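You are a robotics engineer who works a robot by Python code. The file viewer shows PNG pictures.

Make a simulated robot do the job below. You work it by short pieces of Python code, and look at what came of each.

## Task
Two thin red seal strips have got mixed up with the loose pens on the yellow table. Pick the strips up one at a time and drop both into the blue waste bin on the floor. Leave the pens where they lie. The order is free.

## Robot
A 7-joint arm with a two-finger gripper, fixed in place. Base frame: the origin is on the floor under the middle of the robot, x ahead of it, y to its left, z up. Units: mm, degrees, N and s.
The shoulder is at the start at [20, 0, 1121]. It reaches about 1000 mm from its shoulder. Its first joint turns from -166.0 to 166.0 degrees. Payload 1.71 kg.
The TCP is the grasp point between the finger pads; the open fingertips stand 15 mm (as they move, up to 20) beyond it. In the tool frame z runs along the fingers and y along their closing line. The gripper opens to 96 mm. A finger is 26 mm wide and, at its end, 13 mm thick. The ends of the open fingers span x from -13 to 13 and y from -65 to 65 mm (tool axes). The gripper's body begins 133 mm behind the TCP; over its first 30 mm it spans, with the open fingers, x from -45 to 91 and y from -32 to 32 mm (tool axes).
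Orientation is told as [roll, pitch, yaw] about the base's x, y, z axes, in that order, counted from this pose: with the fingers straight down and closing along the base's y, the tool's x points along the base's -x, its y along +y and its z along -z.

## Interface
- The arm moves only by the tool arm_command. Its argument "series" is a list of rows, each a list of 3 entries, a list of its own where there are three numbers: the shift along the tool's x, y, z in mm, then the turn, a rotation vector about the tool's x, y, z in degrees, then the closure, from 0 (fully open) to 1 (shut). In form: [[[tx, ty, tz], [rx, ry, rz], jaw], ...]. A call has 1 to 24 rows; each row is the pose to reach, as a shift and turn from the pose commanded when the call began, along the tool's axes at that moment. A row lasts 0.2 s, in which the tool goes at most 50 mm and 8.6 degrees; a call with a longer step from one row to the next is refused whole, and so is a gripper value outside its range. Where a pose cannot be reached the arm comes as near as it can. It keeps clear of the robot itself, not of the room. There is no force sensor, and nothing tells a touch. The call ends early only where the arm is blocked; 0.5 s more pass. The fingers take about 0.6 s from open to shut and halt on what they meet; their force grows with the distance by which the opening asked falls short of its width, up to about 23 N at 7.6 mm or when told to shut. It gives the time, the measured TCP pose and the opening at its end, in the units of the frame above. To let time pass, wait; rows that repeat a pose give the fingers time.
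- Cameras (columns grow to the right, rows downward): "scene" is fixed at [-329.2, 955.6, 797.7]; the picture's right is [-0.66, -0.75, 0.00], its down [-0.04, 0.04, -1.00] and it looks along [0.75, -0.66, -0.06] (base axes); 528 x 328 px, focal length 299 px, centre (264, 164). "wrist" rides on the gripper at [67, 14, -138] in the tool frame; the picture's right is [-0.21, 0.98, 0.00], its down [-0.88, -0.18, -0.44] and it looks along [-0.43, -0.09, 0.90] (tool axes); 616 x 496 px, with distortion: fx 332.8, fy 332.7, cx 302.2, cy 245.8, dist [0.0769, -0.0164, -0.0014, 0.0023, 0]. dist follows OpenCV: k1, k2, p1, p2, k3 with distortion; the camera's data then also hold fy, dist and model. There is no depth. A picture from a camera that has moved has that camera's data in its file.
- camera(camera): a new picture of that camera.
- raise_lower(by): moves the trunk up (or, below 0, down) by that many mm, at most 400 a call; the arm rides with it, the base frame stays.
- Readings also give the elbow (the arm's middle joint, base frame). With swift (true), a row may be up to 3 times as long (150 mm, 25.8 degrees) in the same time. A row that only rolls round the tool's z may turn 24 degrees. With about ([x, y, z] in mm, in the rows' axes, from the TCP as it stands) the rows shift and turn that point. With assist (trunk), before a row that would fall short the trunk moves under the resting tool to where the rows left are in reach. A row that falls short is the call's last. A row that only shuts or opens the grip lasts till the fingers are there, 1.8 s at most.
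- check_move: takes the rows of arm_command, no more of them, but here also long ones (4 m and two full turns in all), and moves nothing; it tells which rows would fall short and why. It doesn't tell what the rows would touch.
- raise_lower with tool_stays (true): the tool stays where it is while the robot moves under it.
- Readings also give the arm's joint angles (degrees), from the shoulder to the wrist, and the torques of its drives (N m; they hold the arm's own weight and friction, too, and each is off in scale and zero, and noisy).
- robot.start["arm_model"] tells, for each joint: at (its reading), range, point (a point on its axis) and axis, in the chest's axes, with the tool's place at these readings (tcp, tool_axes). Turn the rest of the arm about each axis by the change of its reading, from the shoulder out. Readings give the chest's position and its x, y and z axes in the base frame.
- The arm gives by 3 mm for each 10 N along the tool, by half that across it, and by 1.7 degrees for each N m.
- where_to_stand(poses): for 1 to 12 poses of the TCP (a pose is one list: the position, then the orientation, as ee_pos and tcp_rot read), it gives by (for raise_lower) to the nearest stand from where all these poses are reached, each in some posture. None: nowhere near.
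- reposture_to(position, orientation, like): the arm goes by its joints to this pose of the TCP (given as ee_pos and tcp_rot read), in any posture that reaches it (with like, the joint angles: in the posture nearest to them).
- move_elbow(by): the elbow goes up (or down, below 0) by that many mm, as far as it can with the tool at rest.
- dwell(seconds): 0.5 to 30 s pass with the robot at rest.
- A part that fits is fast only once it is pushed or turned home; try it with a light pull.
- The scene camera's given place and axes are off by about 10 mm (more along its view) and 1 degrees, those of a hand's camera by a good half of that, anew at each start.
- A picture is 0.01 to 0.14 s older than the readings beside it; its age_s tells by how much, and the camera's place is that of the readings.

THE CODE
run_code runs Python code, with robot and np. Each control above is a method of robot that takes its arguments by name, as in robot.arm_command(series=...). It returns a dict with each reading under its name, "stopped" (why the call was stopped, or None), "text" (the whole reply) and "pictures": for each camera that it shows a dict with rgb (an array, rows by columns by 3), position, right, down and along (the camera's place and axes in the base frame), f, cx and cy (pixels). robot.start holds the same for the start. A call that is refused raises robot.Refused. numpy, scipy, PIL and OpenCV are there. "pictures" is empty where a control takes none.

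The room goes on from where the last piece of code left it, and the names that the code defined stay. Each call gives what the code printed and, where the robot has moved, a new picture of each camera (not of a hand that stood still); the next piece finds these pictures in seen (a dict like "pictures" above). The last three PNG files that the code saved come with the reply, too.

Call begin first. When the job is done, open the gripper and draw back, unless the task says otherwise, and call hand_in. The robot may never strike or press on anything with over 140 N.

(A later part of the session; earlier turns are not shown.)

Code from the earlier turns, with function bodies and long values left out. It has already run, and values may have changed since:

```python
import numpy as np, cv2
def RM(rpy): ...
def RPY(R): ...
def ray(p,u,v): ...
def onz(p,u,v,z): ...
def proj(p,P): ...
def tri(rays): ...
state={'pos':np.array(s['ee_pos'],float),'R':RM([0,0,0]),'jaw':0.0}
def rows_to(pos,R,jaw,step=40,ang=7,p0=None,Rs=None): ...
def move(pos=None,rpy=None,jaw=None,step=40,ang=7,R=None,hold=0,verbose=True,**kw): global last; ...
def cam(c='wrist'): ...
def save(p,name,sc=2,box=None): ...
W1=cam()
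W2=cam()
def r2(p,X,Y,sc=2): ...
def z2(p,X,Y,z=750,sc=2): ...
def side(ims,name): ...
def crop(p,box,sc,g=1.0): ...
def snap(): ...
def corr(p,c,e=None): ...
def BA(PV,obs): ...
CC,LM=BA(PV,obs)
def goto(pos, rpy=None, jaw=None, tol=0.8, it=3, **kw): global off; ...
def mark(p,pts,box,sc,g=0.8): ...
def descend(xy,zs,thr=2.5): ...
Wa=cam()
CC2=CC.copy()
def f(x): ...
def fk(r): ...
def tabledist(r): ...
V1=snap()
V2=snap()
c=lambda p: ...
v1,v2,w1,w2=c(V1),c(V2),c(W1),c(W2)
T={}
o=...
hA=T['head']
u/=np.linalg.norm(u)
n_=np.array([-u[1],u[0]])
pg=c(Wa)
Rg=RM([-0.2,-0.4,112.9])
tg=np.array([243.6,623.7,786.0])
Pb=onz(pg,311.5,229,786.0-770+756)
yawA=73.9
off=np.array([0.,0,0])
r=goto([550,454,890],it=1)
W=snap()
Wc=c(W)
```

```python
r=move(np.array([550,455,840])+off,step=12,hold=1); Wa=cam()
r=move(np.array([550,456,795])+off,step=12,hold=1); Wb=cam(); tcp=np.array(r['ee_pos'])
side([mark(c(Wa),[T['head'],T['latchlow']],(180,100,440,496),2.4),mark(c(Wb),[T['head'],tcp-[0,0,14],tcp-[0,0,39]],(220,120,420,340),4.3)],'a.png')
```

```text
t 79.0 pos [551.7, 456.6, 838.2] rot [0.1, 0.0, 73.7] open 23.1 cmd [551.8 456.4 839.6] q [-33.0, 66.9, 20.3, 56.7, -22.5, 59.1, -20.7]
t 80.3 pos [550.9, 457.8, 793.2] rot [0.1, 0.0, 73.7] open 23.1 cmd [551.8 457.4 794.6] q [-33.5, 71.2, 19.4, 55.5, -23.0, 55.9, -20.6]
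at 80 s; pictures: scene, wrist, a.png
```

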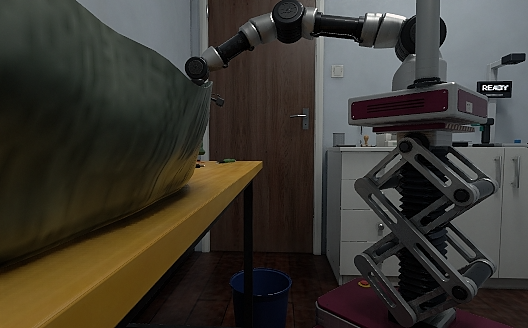

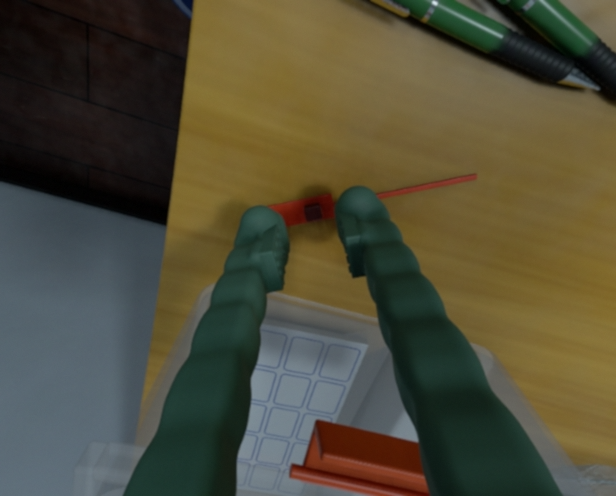

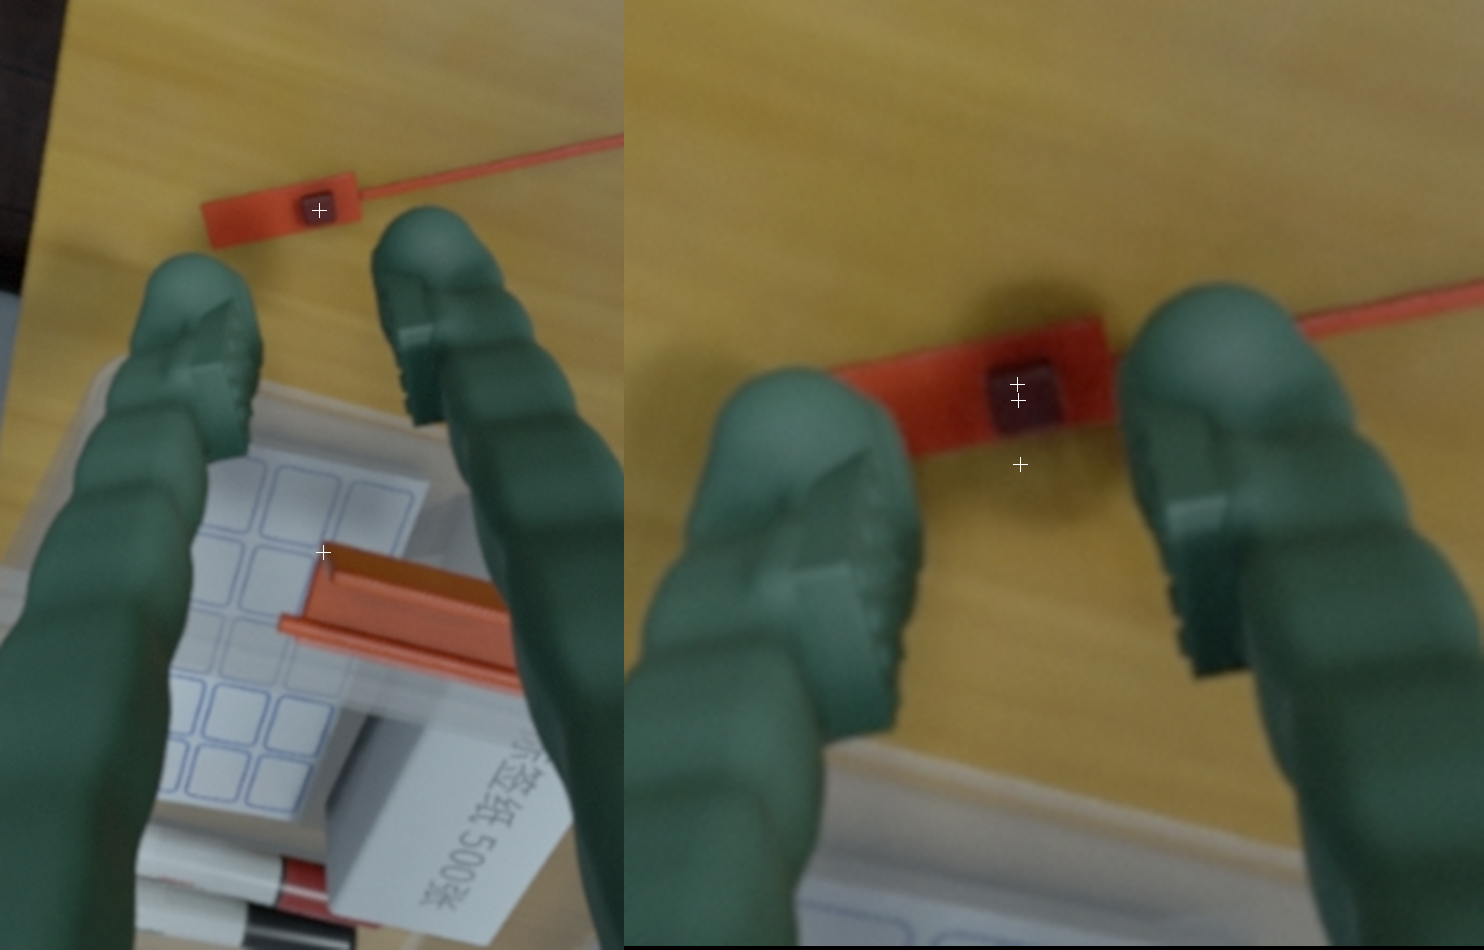

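```python
xy=np.array([549.6,456.5])
o=descend(xy,[782,777,775,773.5,772,770.5,769],thr=2.5)
side([crop(k[1],(270,180,360,270),2.8,.7) for k in o],'b.png')
```

```text
782 [551.7, 458.1, 781.9] [0.1, 0.0, 73.7] 23.1 [-2.59, -29.44, 1.42, -7.73, -0.12, 0.09, -0.04]
777 [551.2, 460.2, 776.8] [0.1, 0.0, 73.7] 23.1 [-1.02, -28.44, 1.44, -7.23, -0.17, 0.09, -0.15]
775 [550.4, 458.8, 774.6] [0.1, 0.0, 73.7] 23.1 [-1.24, -28.32, 1.41, -7.12, -0.17, 0.15, -0.11]
773.5 [551.6, 458.3, 773.0] [0.1, 0.0, 73.7] 23.1 [-1.86, -29.65, 1.67, -6.79, -0.23, -0.02, -0.16]
772 [551.1, 458.8, 772.5] [0.1, 0.0, 73.7] 23.1 [-2.31, -26.77, 1.61, -7.18, -0.09, -0.03, -0.05]
touch
at 84 s; pictures: scene, wrist, b.png
```

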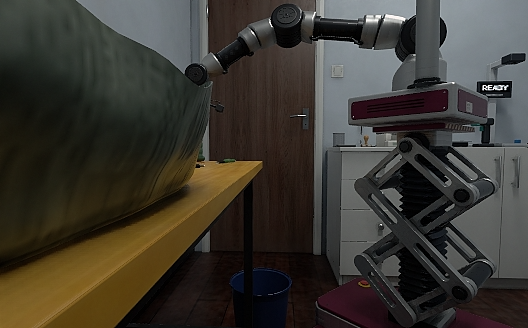

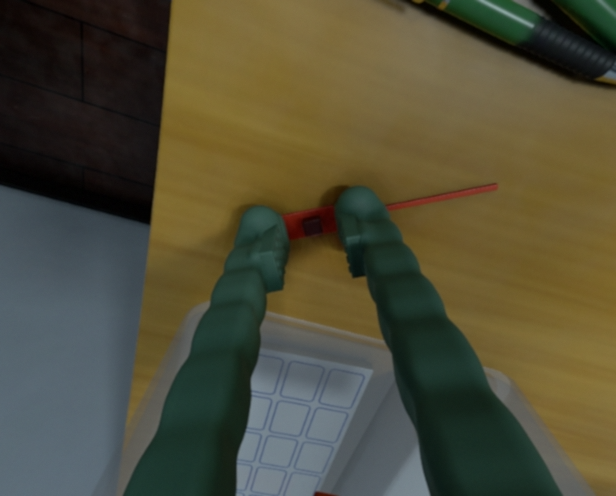

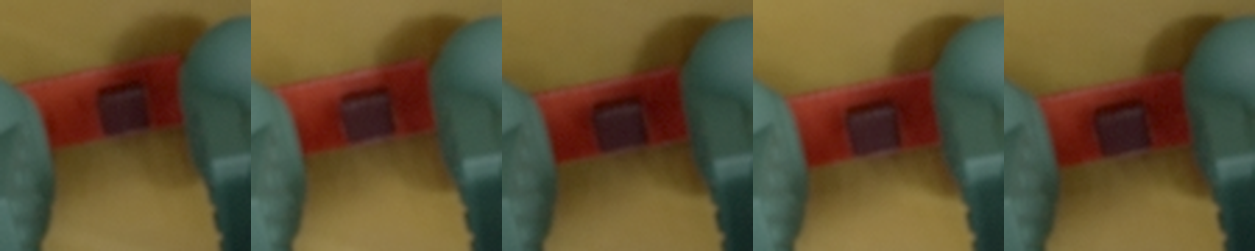

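```python
o2=descend(xy,[771,770],thr=1.5)
side([crop(k[1],(270,180,360,270),4,.7) for k in o[-2:]+o2],'b.png')
```

```text
771 [551.1, 458.8, 772.5] [0.1, 0.0, 73.7] 23.1 [-1.6, -27.34, 1.46, -6.34, -0.1, -0.02, -0.08]
770 [552.1, 458.3, 771.5] [0.1, 0.0, 73.7] 23.1 [-1.6, -27.26, 0.58, -6.44, -0.12, -0.18, -0.11]
at 85 s; pictures: scene, wrist, b.png
```

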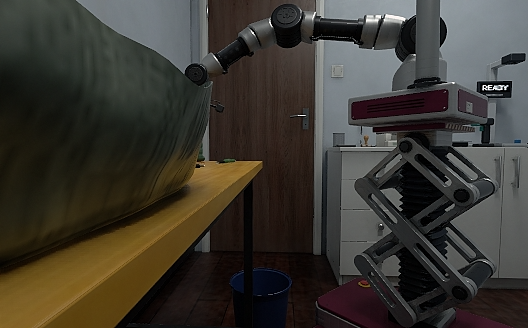

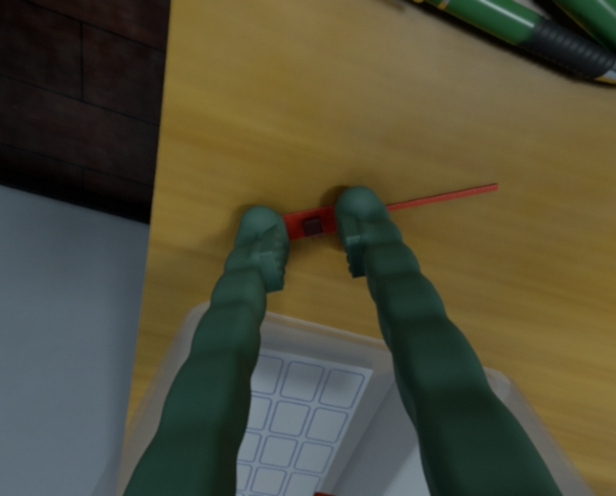

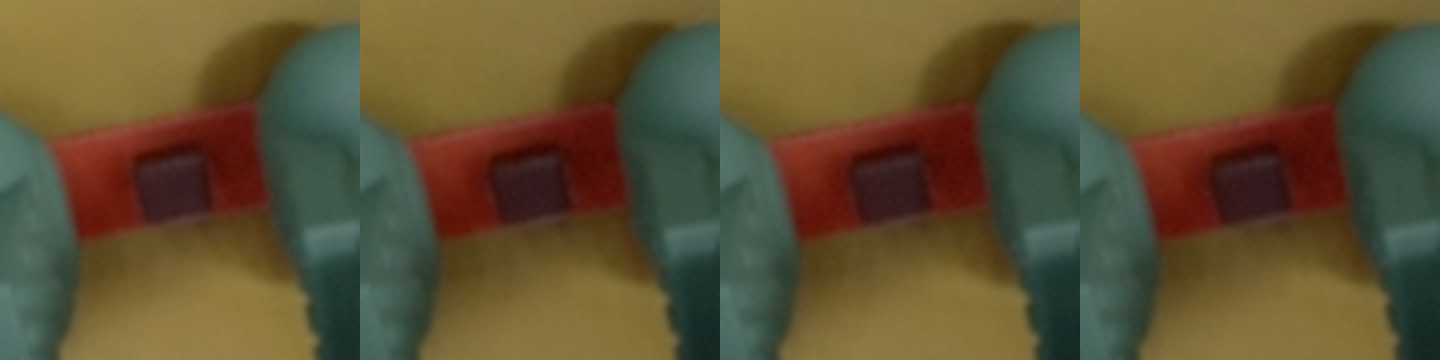

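```python
r=move([xy[0]+off[0],xy[1]+off[1],773.0+off[2]],hold=1)
o=[]
for j in [0.84,0.9,1.0]:
    r=move(jaw=j,hold=1); print(r['joint torques']); o.append((j,cam()))
side([crop(k[1],(250,170,380,290),4,.7) for k in o],'b.png')
```

```text
t 85.0 pos [552.8, 458.5, 772.2] rot [0.1, 0.0, 73.7] open 23.1 cmd [551.4 457.9 772.6] q [-33.8, 73.4, 19.0, 54.2, -23.1, 55.0, -20.7]
t 85.8 pos [552.3, 459.0, 772.0] rot [0.2, 0.0, 73.7] open 14.9 cmd [551.4 457.9 772.6] q [-33.8, 73.5, 19.1, 54.0, -23.1, 55.2, -20.7]
[-1.54, -30.07, 1.02, -7.05, -0.04, 0.09, -0.06]
t 86.6 pos [552.6, 458.9, 772.2] rot [0.3, 0.3, 73.6] open 10.1 cmd [551.4 457.9 772.6] q [-33.8, 73.6, 19.1, 53.7, -23.0, 55.4, -20.9]
[-1.48, -28.14, 1.29, -6.93, -0.15, 0.12, -0.11]
t 87.4 pos [552.4, 458.0, 776.4] rot [0.2, -0.4, 73.5] open 0.0 cmd [551.4 457.9 772.6] q [-33.6, 73.0, 19.2, 54.5, -23.0, 54.7, -20.8]
[-1.22, -23.94, 0.37, -5.69, -0.27, -0.17, -0.06]
at 87 s; pictures: scene, wrist, b.png
```

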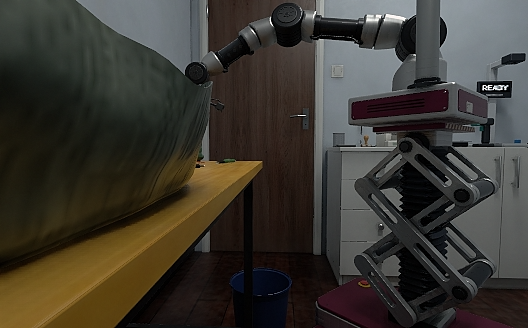

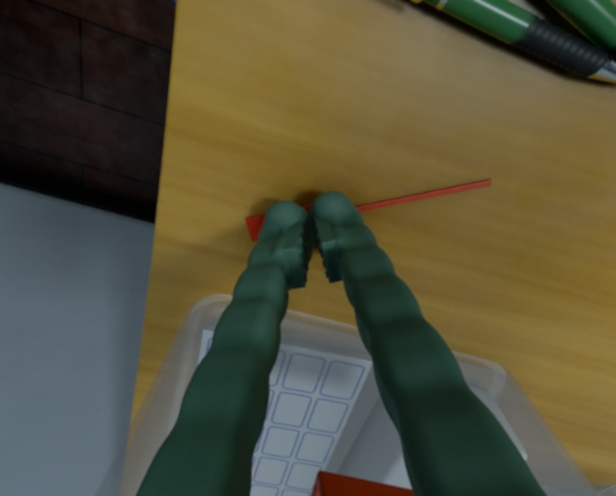

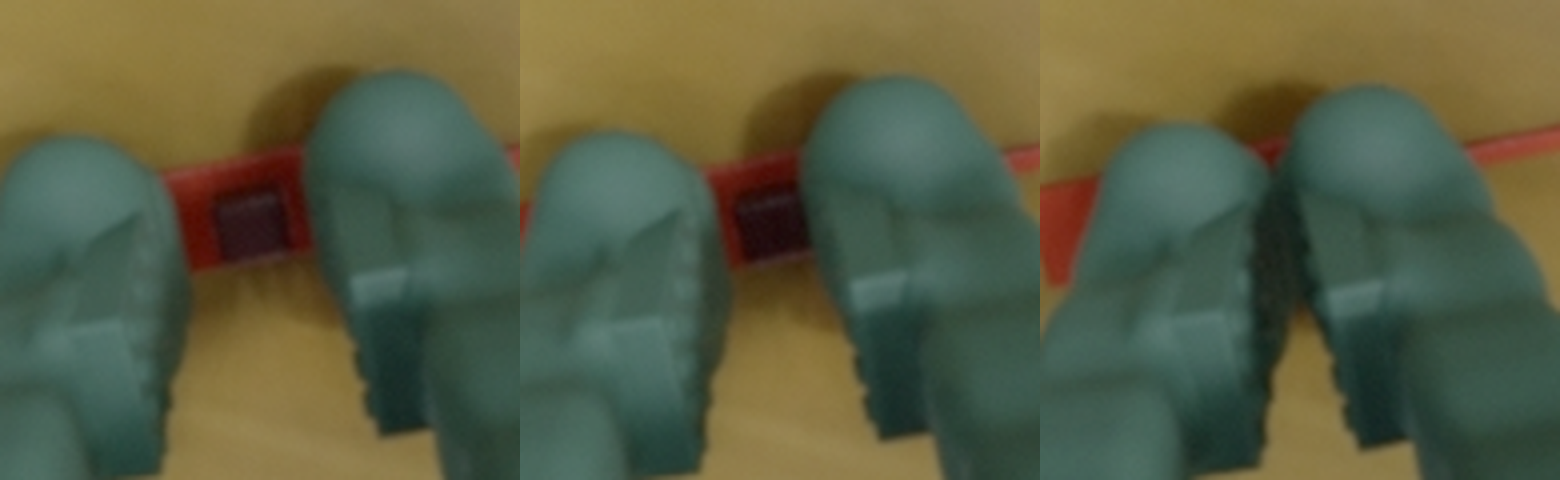

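```python
p0=state['pos'].copy()
r=move(p0+[0,0,9],step=5,hold=1)
r=move(jaw=0.82,hold=1); Wa=cam()
r=move(p0+[0,0,-1.5],step=3,hold=1); print(r['joint torques']); Wb=cam()
r=move(state['pos']+np.r_[-12*n_,0],[0,0,yawA-5],step=2,hold=1); print(r['joint torques']); Wc_=cam()
side([crop(k,(220,130,520,300),1.8,.7) for k in (Wa,Wb,Wc_)],'b.png')
```

```text
t 88.2 pos [553.9, 457.6, 782.0] rot [0.2, -0.2, 73.6] open 0.0 cmd [551.4 457.9 781.6] q [-33.4, 72.5, 19.2, 54.7, -22.9, 55.1, -20.9]
t 89.0 pos [552.9, 458.1, 780.9] rot [0.1, -0.2, 73.9] open 16.5 cmd [551.4 457.9 781.6] q [-33.6, 72.7, 19.2, 54.4, -23.0, 55.4, -21.1]
t 90.1 pos [553.9, 457.5, 771.6] rot [0.1, -0.2, 73.9] open 16.5 cmd [551.4 457.9 771.1] q [-33.8, 73.7, 19.0, 53.7, -23.1, 55.0, -21.1]
[-1.22, -26.75, 0.22, -6.41, -0.3, -0.01, -0.05]
t 92.0 pos [549.6, 448.7, 771.3] rot [-0.1, -0.2, 68.8] open 16.5 cmd [548.  446.3 771.1] q [-33.2, 71.6, 17.8, 58.4, -22.2, 52.1, -16.0]
[-1.39, -26.92, 0.12, -5.44, -0.07, 0.22, -0.07]
at 92 s; pictures: scene, wrist, b.png
```

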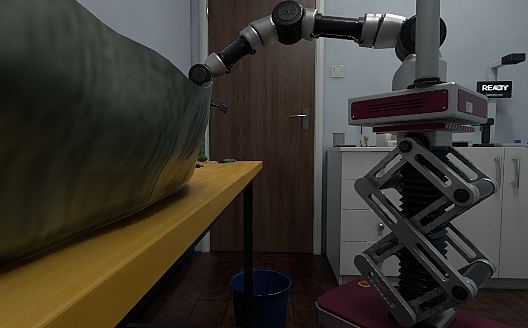

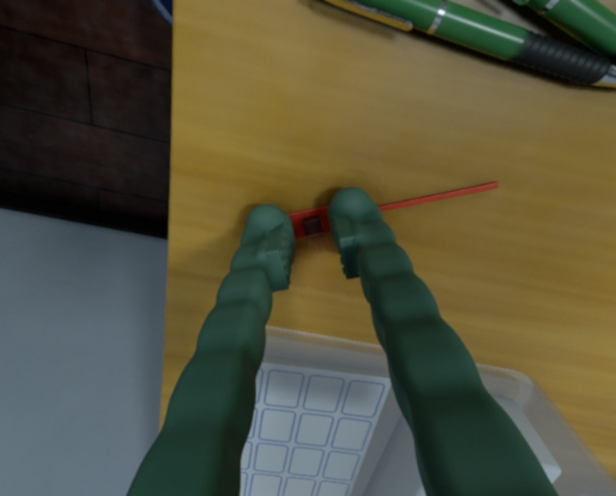

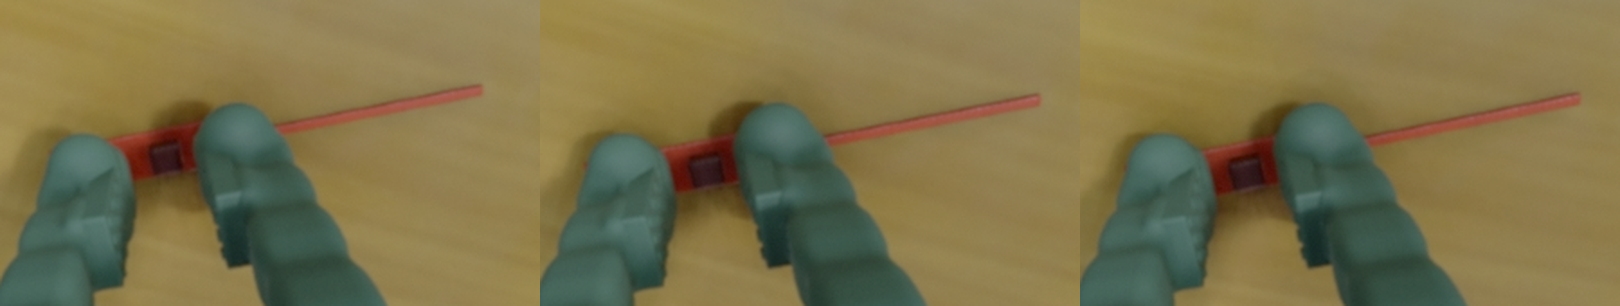

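```python
r=move(state['pos']+np.r_[-15*n_-2*u,0],[0,0,yawA-11],step=2,hold=1); print(r['joint torques']); Wa=cam()
r=move(state['pos']+[0,0,12],step=4)
r=move(state['pos']+[0,0,110],step=25,hold=1)
W=snap(); save(W,'a.png')
```

```text
t 93.8 pos [544.6, 434.3, 771.9] rot [0.1, -0.4, 62.7] open 16.5 cmd [542.  432.5 771.1] q [-32.8, 69.5, 16.2, 63.2, -20.9, 49.0, -10.3]
[-0.37, -25.13, 0.01, -5.79, -0.15, 0.28, -0.11]
t 94.8 pos [543.9, 432.8, 783.1] rot [0.1, -0.3, 62.7] open 16.5 cmd [542.  432.5 783.1] q [-32.6, 68.1, 16.4, 64.1, -20.7, 49.5, -10.4]
t 96.4 pos [543.4, 431.6, 892.0] rot [0.1, -0.3, 62.7] open 16.5 cmd [542.  432.5 893.1] q [-30.8, 58.2, 19.9, 65.9, -20.5, 58.3, -10.3]
at 96 s; pictures: scene, wrist, a.png
```

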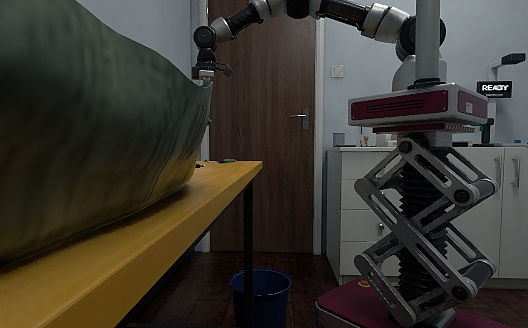

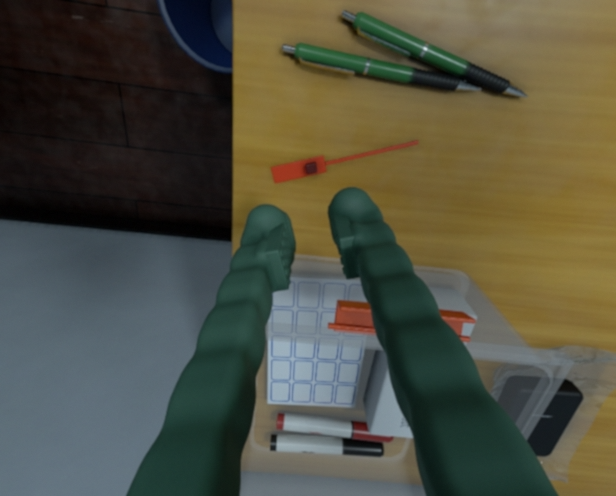

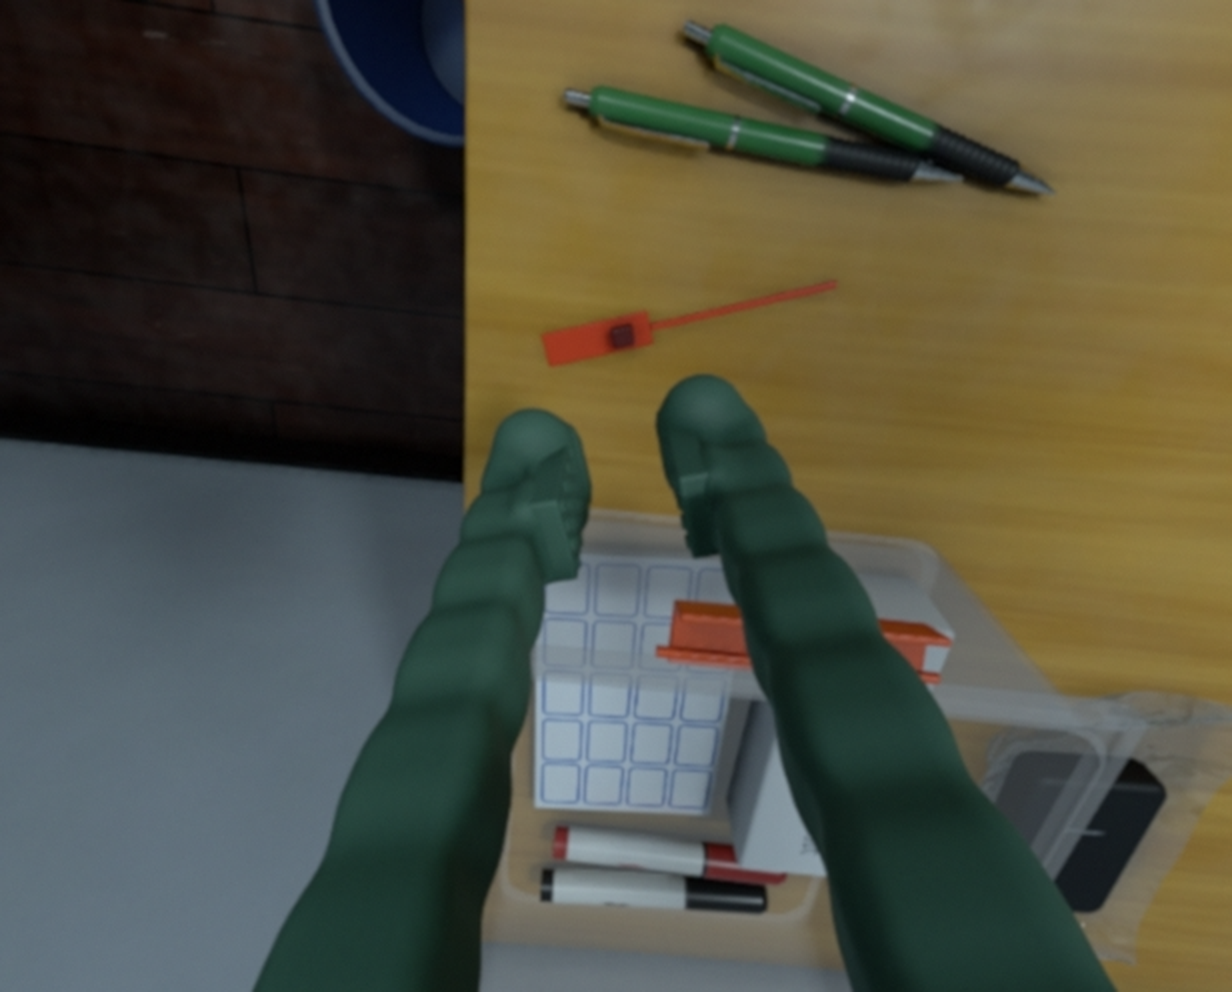

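```python
Wc=c(W)
hA=z2(Wc,622,336,756); eA=z2(Wc,546,351,751); tA=z2(Wc,837,284,751)
yawA2=float(np.degrees(np.arctan2(*(eA-tA)[[1,0]]))); print(hA,eA,tA,yawA2)
uu=np.array([np.cos(np.radians(yawA2)),np.sin(np.radians(yawA2))]); nn=np.array([-uu[1],uu[0]])
for k in ['latchlow','latchtop','rim','pen1']: print(k,(T[k]-hA)[:2]@uu,(T[k]-hA)[:2]@nn)
print('pens now',z2(Wc,565,97,754),z2(Wc,685,28,754),z2(Wc,1055,192,754),'before',LM['pen1'],LM['pen2'],LM['pen2b'])
r=move([hA[0]+off[0],hA[1]+off[1],905],jaw=0.72)
r=move(rpy=[0,0,yawA2],hold=1)
r=goto([hA[0],hA[1],800],step=15,it=2)
W=cam();Wc=c(W);tcp=np.array(r['ee_pos'])
mark(Wc,[hA,tcp-[0,0,14],tcp-[0,0,44]],(220,100,420,340),4).save('a.png')
```

```text
[543.9 434.  756. ] [572.9 420.2 751. ] [467.7 472.3 751. ] -26.363679376592053
latchlow -2.75105660513873 60.05117935940275
latchtop 5.7228558859556165 75.70433190898441
rim 65.32512085899297 60.50045787231427
pen1 3.075139182867311 -82.38275864138036
pens now [509.3 358.7 754. ] [466.8 369.4 754. ] [394.9 492.4 754. ] before [507.7 359.7 766.6] [466.6 369.4 765. ] [396.5 491.9 761.9]
t 97.2 pos [546.6, 434.0, 904.6] rot [0.1, -0.2, 62.7] open 26.8 cmd [545.7 435.4 905. ] q [-30.9, 58.1, 20.1, 64.0, -20.2, 60.4, -10.8]
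t 100.5 pos [545.7, 436.0, 904.3] rot [0.0, 0.1, -26.4] open 26.8 cmd [545.7 435.4 905. ] q [-40.4, 56.9, 0.5, 63.4, -1.0, 59.1, 67.6]
t 103.6 pos [546.6, 433.7, 799.6] rot [0.0, 0.1, -26.4] open 26.8 off [ 1.5 -1.1  1. ] q [-40.4, 65.6, 0.1, 63.9, -0.8, 49.8, 67.3] tq [-1.47, -27.9, -1.08, -7.65, -0.12, 0.24, -0.12]
at 104 s; pictures: scene, wrist, a.png
```

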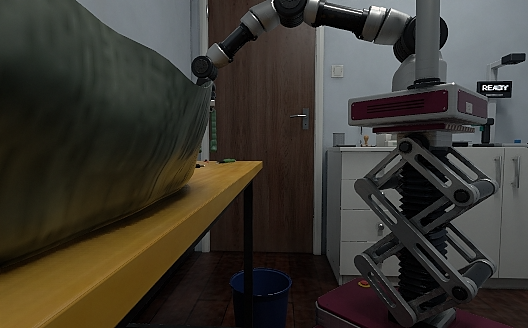

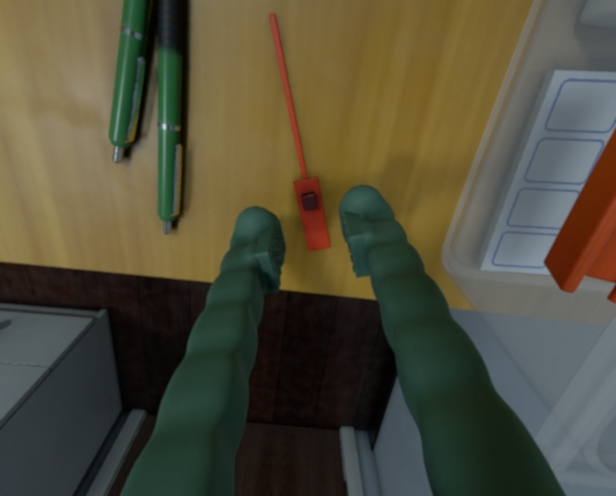

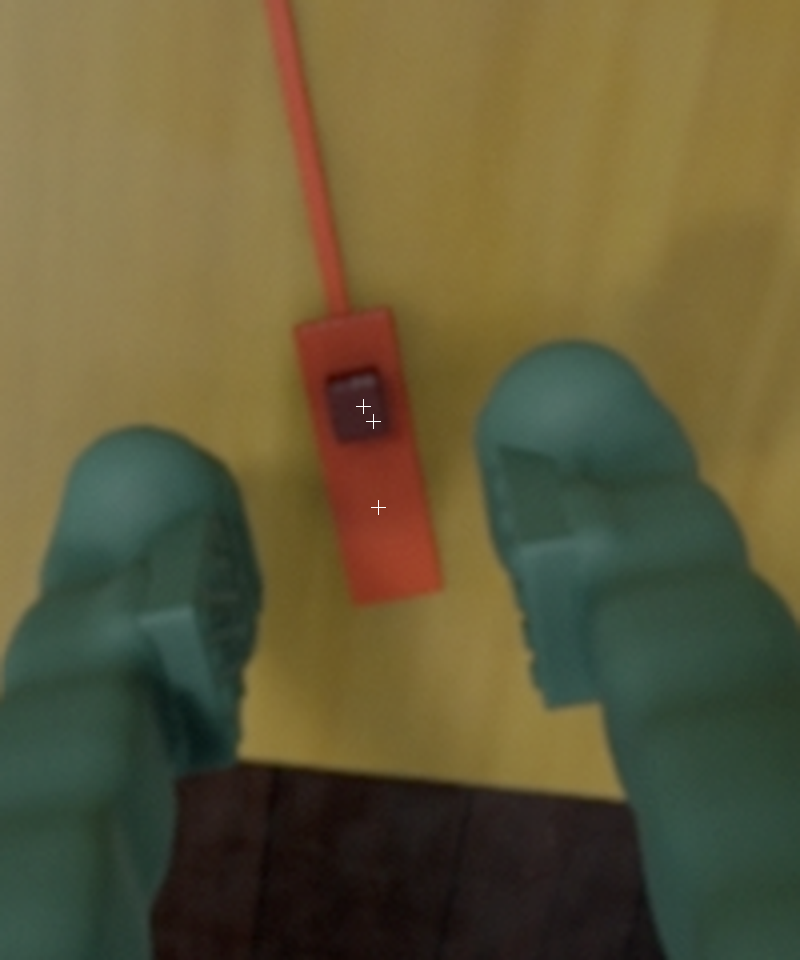

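```python
xy=(state['pos']-off)[:2]+(state['R']@np.array([2.0,-1.8,0]))[:2]
o=descend(xy,[782,776,773,771.5,770,768.5,767],thr=3.5)
side([crop(k[1],(275,180,350,290),3,.7) for k in o],'b.png')
```

```text
782 [544.1, 431.3, 782.4] [0.0, 0.1, -26.4] 26.8 [-1.72, -29.17, -1.03, -6.46, -0.11, -0.03, -0.15]
776 [544.3, 432.3, 775.7] [-0.1, 0.1, -26.4] 26.8 [-1.7, -28.96, -0.94, -6.62, -0.12, -0.05, -0.07]
773 [543.9, 432.4, 773.2] [-0.1, 0.1, -26.4] 26.8 [-2.2, -28.89, -1.23, -7.37, -0.11, 0.07, -0.15]
771.5 [544.2, 432.4, 771.2] [0.0, 0.1, -26.4] 26.8 [-1.71, -28.85, -1.14, -6.93, -0.08, 0.04, -0.16]
770 [544.9, 432.7, 770.3] [0.0, 0.1, -26.4] 26.8 [-1.54, -28.33, -1.32, -7.08, -0.14, -0.03, -0.15]
768.5 [545.0, 432.9, 770.2] [0.0, 0.1, -26.4] 26.8 [-1.83, -27.15, -1.11, -6.68, -0.18, -0.36, -0.13]
767 [545.0, 432.9, 770.2] [0.0, 0.1, -26.4] 26.8 [-2.09, -24.85, -2.09, -5.97, -0.04, 0.0, -0.14]
touch
at 108 s; pictures: scene, wrist, b.png
```

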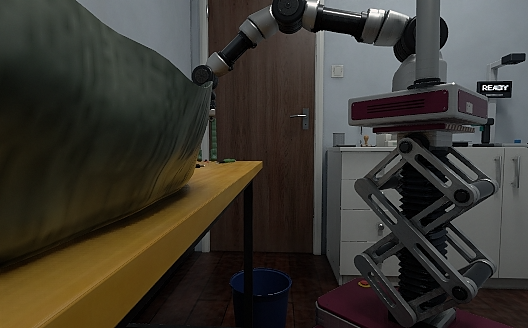

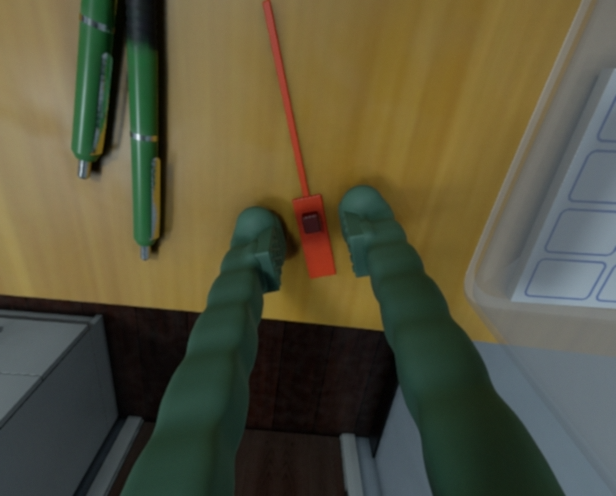

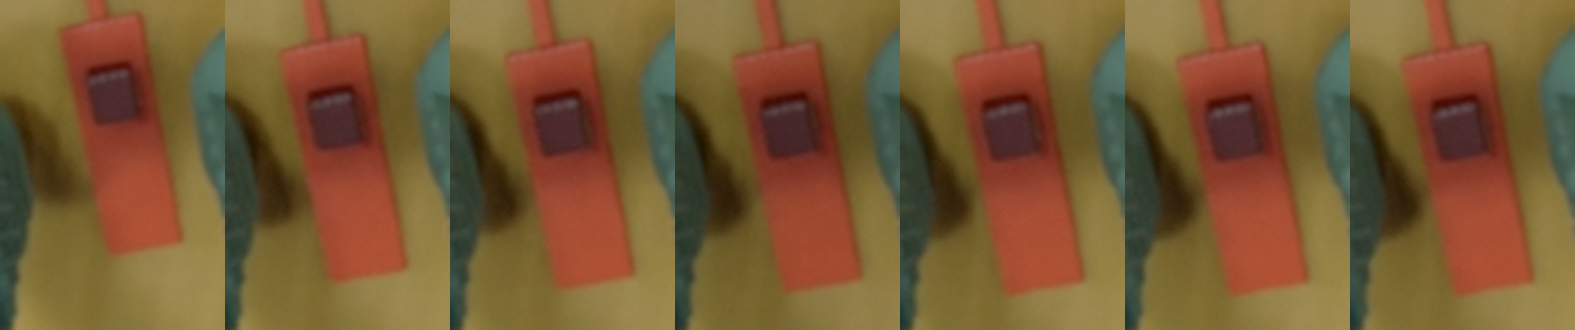

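```python
xy=xy+(state['R']@np.array([2.5,0,0]))[:2]
r=move(state['pos']+[0,0,6],hold=0,verbose=False)
r=move(np.r_[xy,773]+off,hold=1,verbose=False)
r=move(np.r_[xy,769.8]+off,hold=1); print(r['joint torques'])
o=[(0,cam())]
for j in [0.8,0.86,0.92,1.0]:
    r=move(jaw=j,hold=1); print(r['joint torques']); o.append((j,cam()))
side([crop(k[1],(260,160,370,300),3,.7) for k in o],'b.png')
```

```text
t 109.4 pos [541.3, 434.3, 770.4] rot [-0.1, 0.1, -26.4] open 26.8 cmd [540.6 433.3 770.8] q [-40.7, 68.5, -0.1, 63.2, -0.6, 47.7, 67.4]
[-1.49, -29.16, -1.33, -6.72, -0.16, 0.01, -0.17]
t 110.4 pos [541.8, 434.8, 770.4] rot [-0.1, 0.2, -26.4] open 18.9 cmd [540.6 433.3 770.8] q [-40.6, 68.6, 0.0, 62.9, -0.6, 48.0, 67.4]
[-1.37, -28.46, -1.28, -7.59, -0.23, 0.02, -0.12]
t 111.2 pos [541.7, 434.5, 770.5] rot [-0.1, 0.3, -26.4] open 12.9 cmd [540.6 433.3 770.8] q [-40.6, 68.6, 0.0, 62.9, -0.5, 48.0, 67.3]
[-1.96, -28.61, -2.02, -7.35, -0.09, -0.07, -0.06]
t 112.0 pos [540.8, 434.8, 770.9] rot [-0.1, 0.4, -26.3] open 8.1 cmd [540.6 433.3 770.8] q [-40.6, 68.5, 0.0, 63.0, -0.5, 48.1, 67.4]
[-2.19, -27.88, -1.53, -7.8, -0.07, 0.09, -0.1]
t 112.8 pos [541.4, 436.7, 771.4] rot [0.1, 0.1, -26.5] open 8.1 cmd [540.6 433.3 770.8] q [-40.7, 68.4, -0.1, 63.1, -0.6, 47.7, 67.5]
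[-0.95, -28.75, -0.83, -7.06, 0.0, -0.05, -0.16]
at 113 s; pictures: scene, wrist, b.png
```

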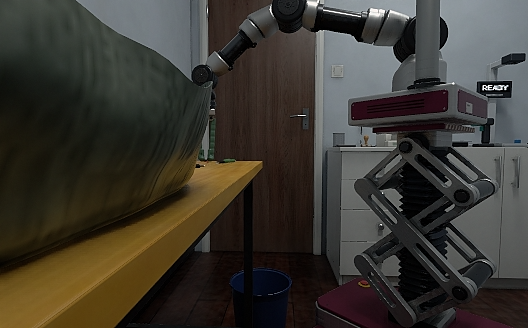

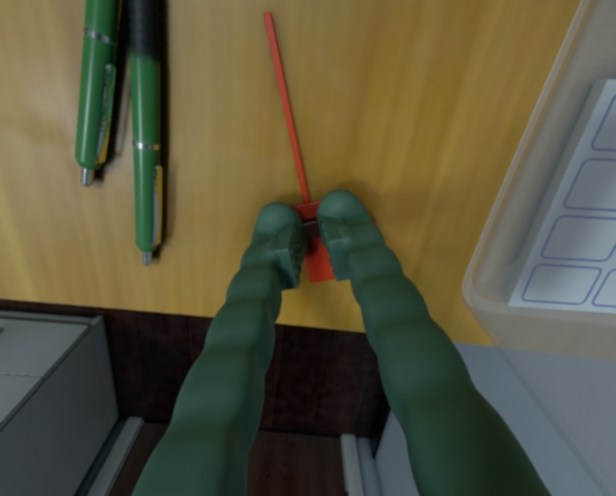

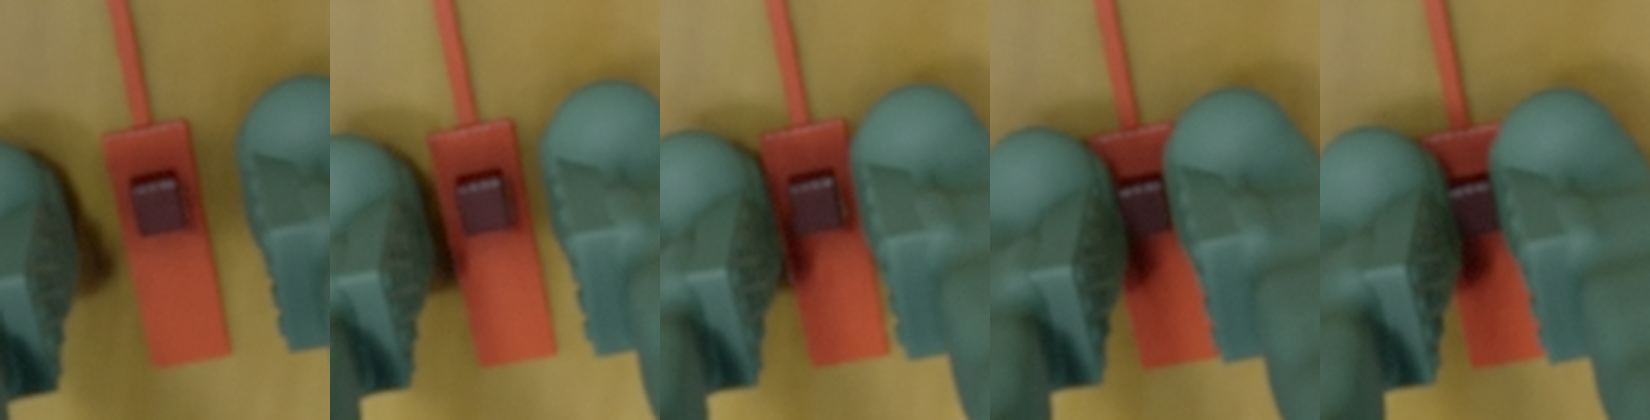

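```python
r=move(state['pos']+[0,0,15],step=4,hold=1); Wa=cam()
r=robot.dwell(seconds=2); print(r['opening']); Wb=cam()
r=move(state['pos']+[-10,-15,50],step=10,hold=1); Wc_=cam()
side([crop(k,(220,0,400,320),3,.7) for k in (Wa,Wb,Wc_)],'b.png')
```

```text
t 114.0 pos [541.8, 433.1, 784.8] rot [0.1, 0.1, -26.5] open 8.1 cmd [540.6 433.3 785.8] q [-40.7, 66.7, -0.1, 64.4, -0.5, 48.2, 67.4]
8.1
t 117.7 pos [532.7, 415.8, 832.5] rot [0.1, 0.2, -26.5] open 8.1 cmd [530.6 418.3 835.8] q [-40.2, 59.6, -0.2, 71.1, -0.4, 48.6, 66.8]
at 118 s; pictures: scene, wrist, b.png
```

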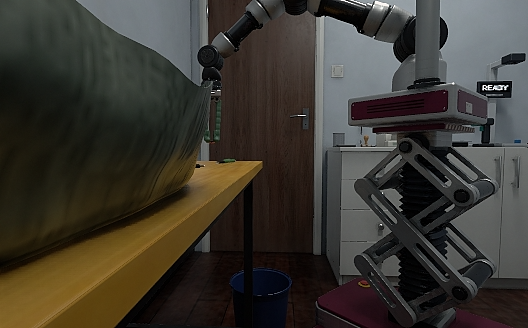

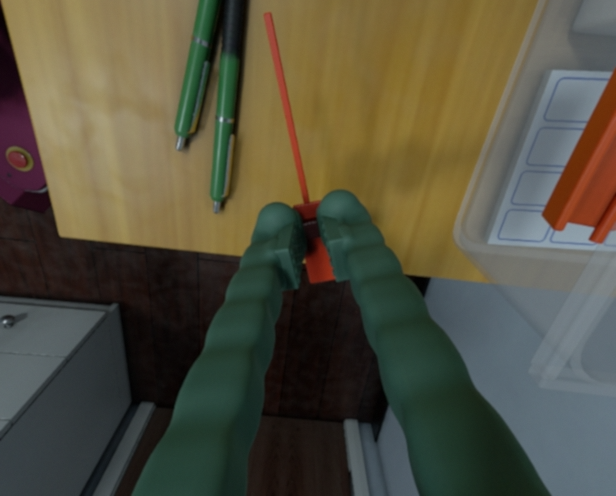

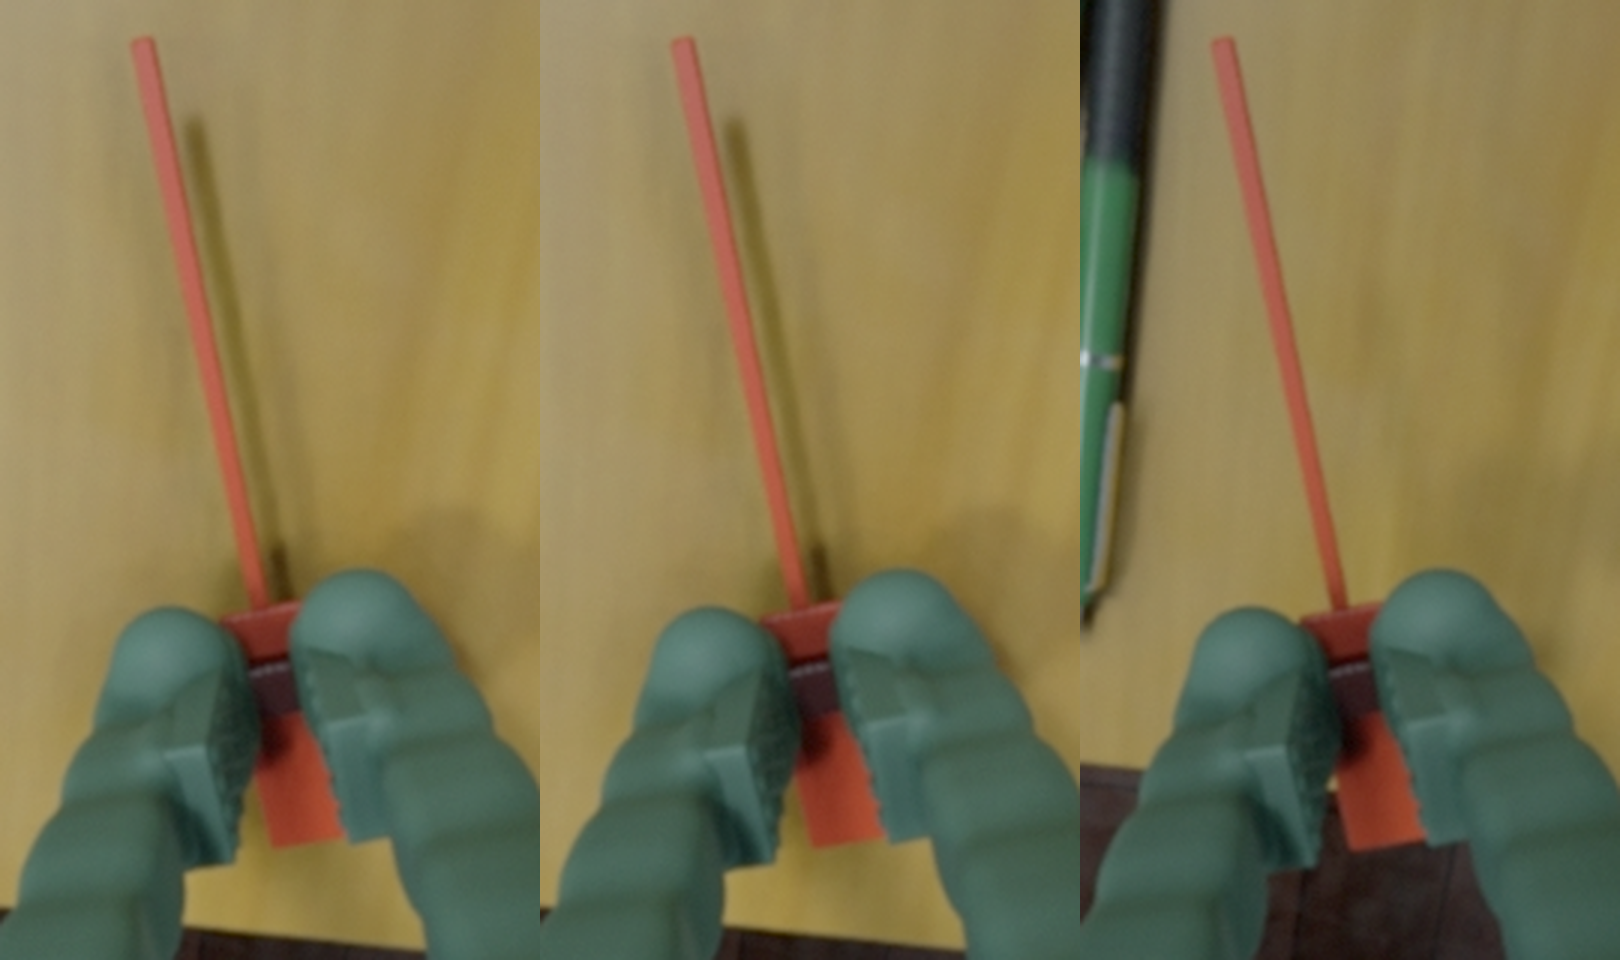

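```python
r=move([480,350,860],step=20)
r=move([475,300,860],[0,0,90],step=20,ang=6)
r=move([547,170,860],step=25,hold=1)
r=move([550,185,700],step=25); print(tabledist(r),r['elbow'])
```

```text
t 119.2 pos [482.0, 350.5, 858.2] rot [0.2, 0.1, -26.5] open 8.1 cmd [480. 350. 860.] q [-37.6, 47.7, 1.0, 93.5, -2.0, 38.0, 66.2]
t 123.6 pos [475.3, 299.7, 859.7] rot [0.2, -0.3, 90.0] open 8.1 cmd [475. 300. 860.] q [-13.9, 48.1, 29.3, 101.6, -35.7, 39.1, -26.8]
t 125.3 pos [547.4, 169.0, 858.8] rot [0.1, -0.1, 90.1] open 8.1 cmd [547. 170. 860.] q [2.1, 48.7, 29.7, 100.3, -36.0, 39.9, -42.6]
t 127.1 pos [553.5, 183.9, 698.7] rot [0.1, -0.1, 90.0] open 8.1 cmd [550. 185. 700.] q [-5.3, 67.0, 21.1, 92.3, -44.4, 28.4, -35.7]
[575.7 538.4 446.6 241.1 181.8 111.1] [402.1, 50.1, 1244.1]
at 127 s; pictures: scene, wrist
```

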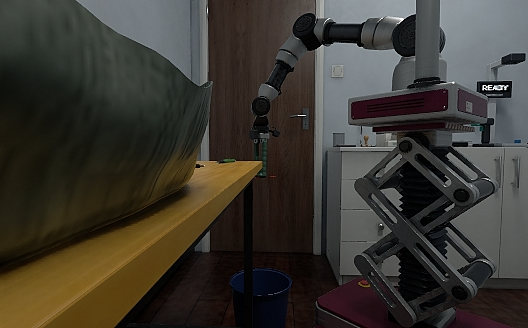

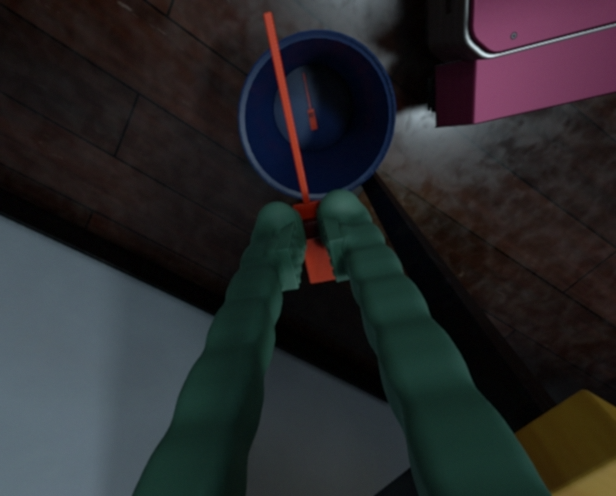

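```python
r=robot.raise_lower(by=-198); state['pos']=state['pos']+[0,0,-198]; print(r['ee_pos'],tabledist(r))
for p in ([548,190,420],[550,193,360],[555,196,305],[556,202,282]):
    r=move(p,step=20,hold=1); td=tabledist(r); print(td)
    if td.min()<88 or r['stopped']: break
```

```text
[551.5, 183.5, 501.8] [453.6 368.3 272.6 111.  109.7 110.3]
t 131.6 pos [549.3, 189.5, 419.0] rot [0.1, -0.1, 90.1] open 8.1 cmd [548. 190. 420.] q [-8.0, 77.0, 17.9, 84.6, -45.5, 24.9, -35.4]
[436.6 300.4 207.5 106.3 106.3 124.9]
t 132.7 pos [552.2, 191.9, 359.6] rot [0.1, 0.0, 90.0] open 8.1 cmd [550. 193. 360.] q [-9.2, 85.3, 17.1, 76.4, -45.7, 24.4, -36.6]
[425.4 252.1 167.2 109.5 120.  164.9]
t 133.7 pos [557.8, 196.6, 303.3] rot [0.1, -0.1, 90.0] open 8.1 cmd [555. 196. 305.] q [-9.8, 94.1, 18.2, 65.6, -45.2, 26.2, -39.6]
[417.1 213.8 144.  115.1 154.9 211.2]
t 135.0 pos [557.7, 200.6, 282.2] rot [0.1, 0.0, 90.0] open 8.1 cmd [556. 202. 282.] q [-10.3, 97.9, 19.1, 60.4, -44.9, 27.5, -41.3]
[413.9 200.7 138.8 115.5 170.3 229.5]
at 135 s; pictures: scene, wrist
```

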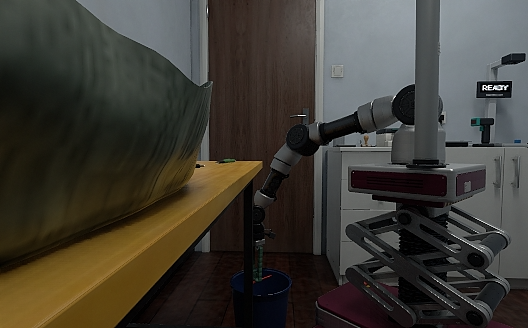

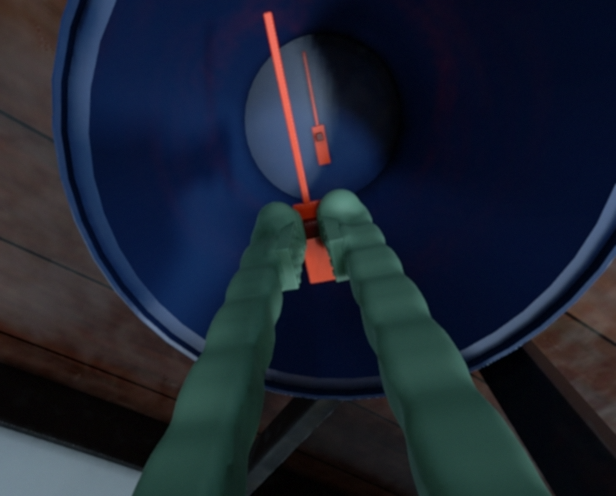

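```python
r=move(jaw=0.4,hold=3)
robot.dwell(seconds=1.5)
W=cam(); crop(W,(170,0,470,260),4,.6).save('a.png')
```

```text
t 136.4 pos [557.7, 200.9, 281.9] rot [0.3, -0.2, 89.8] open 57.2 cmd [556. 202. 282.] q [-10.1, 98.1, 19.5, 60.0, -44.7, 28.0, -41.7]
at 138 s; pictures: scene, wrist, a.png
```

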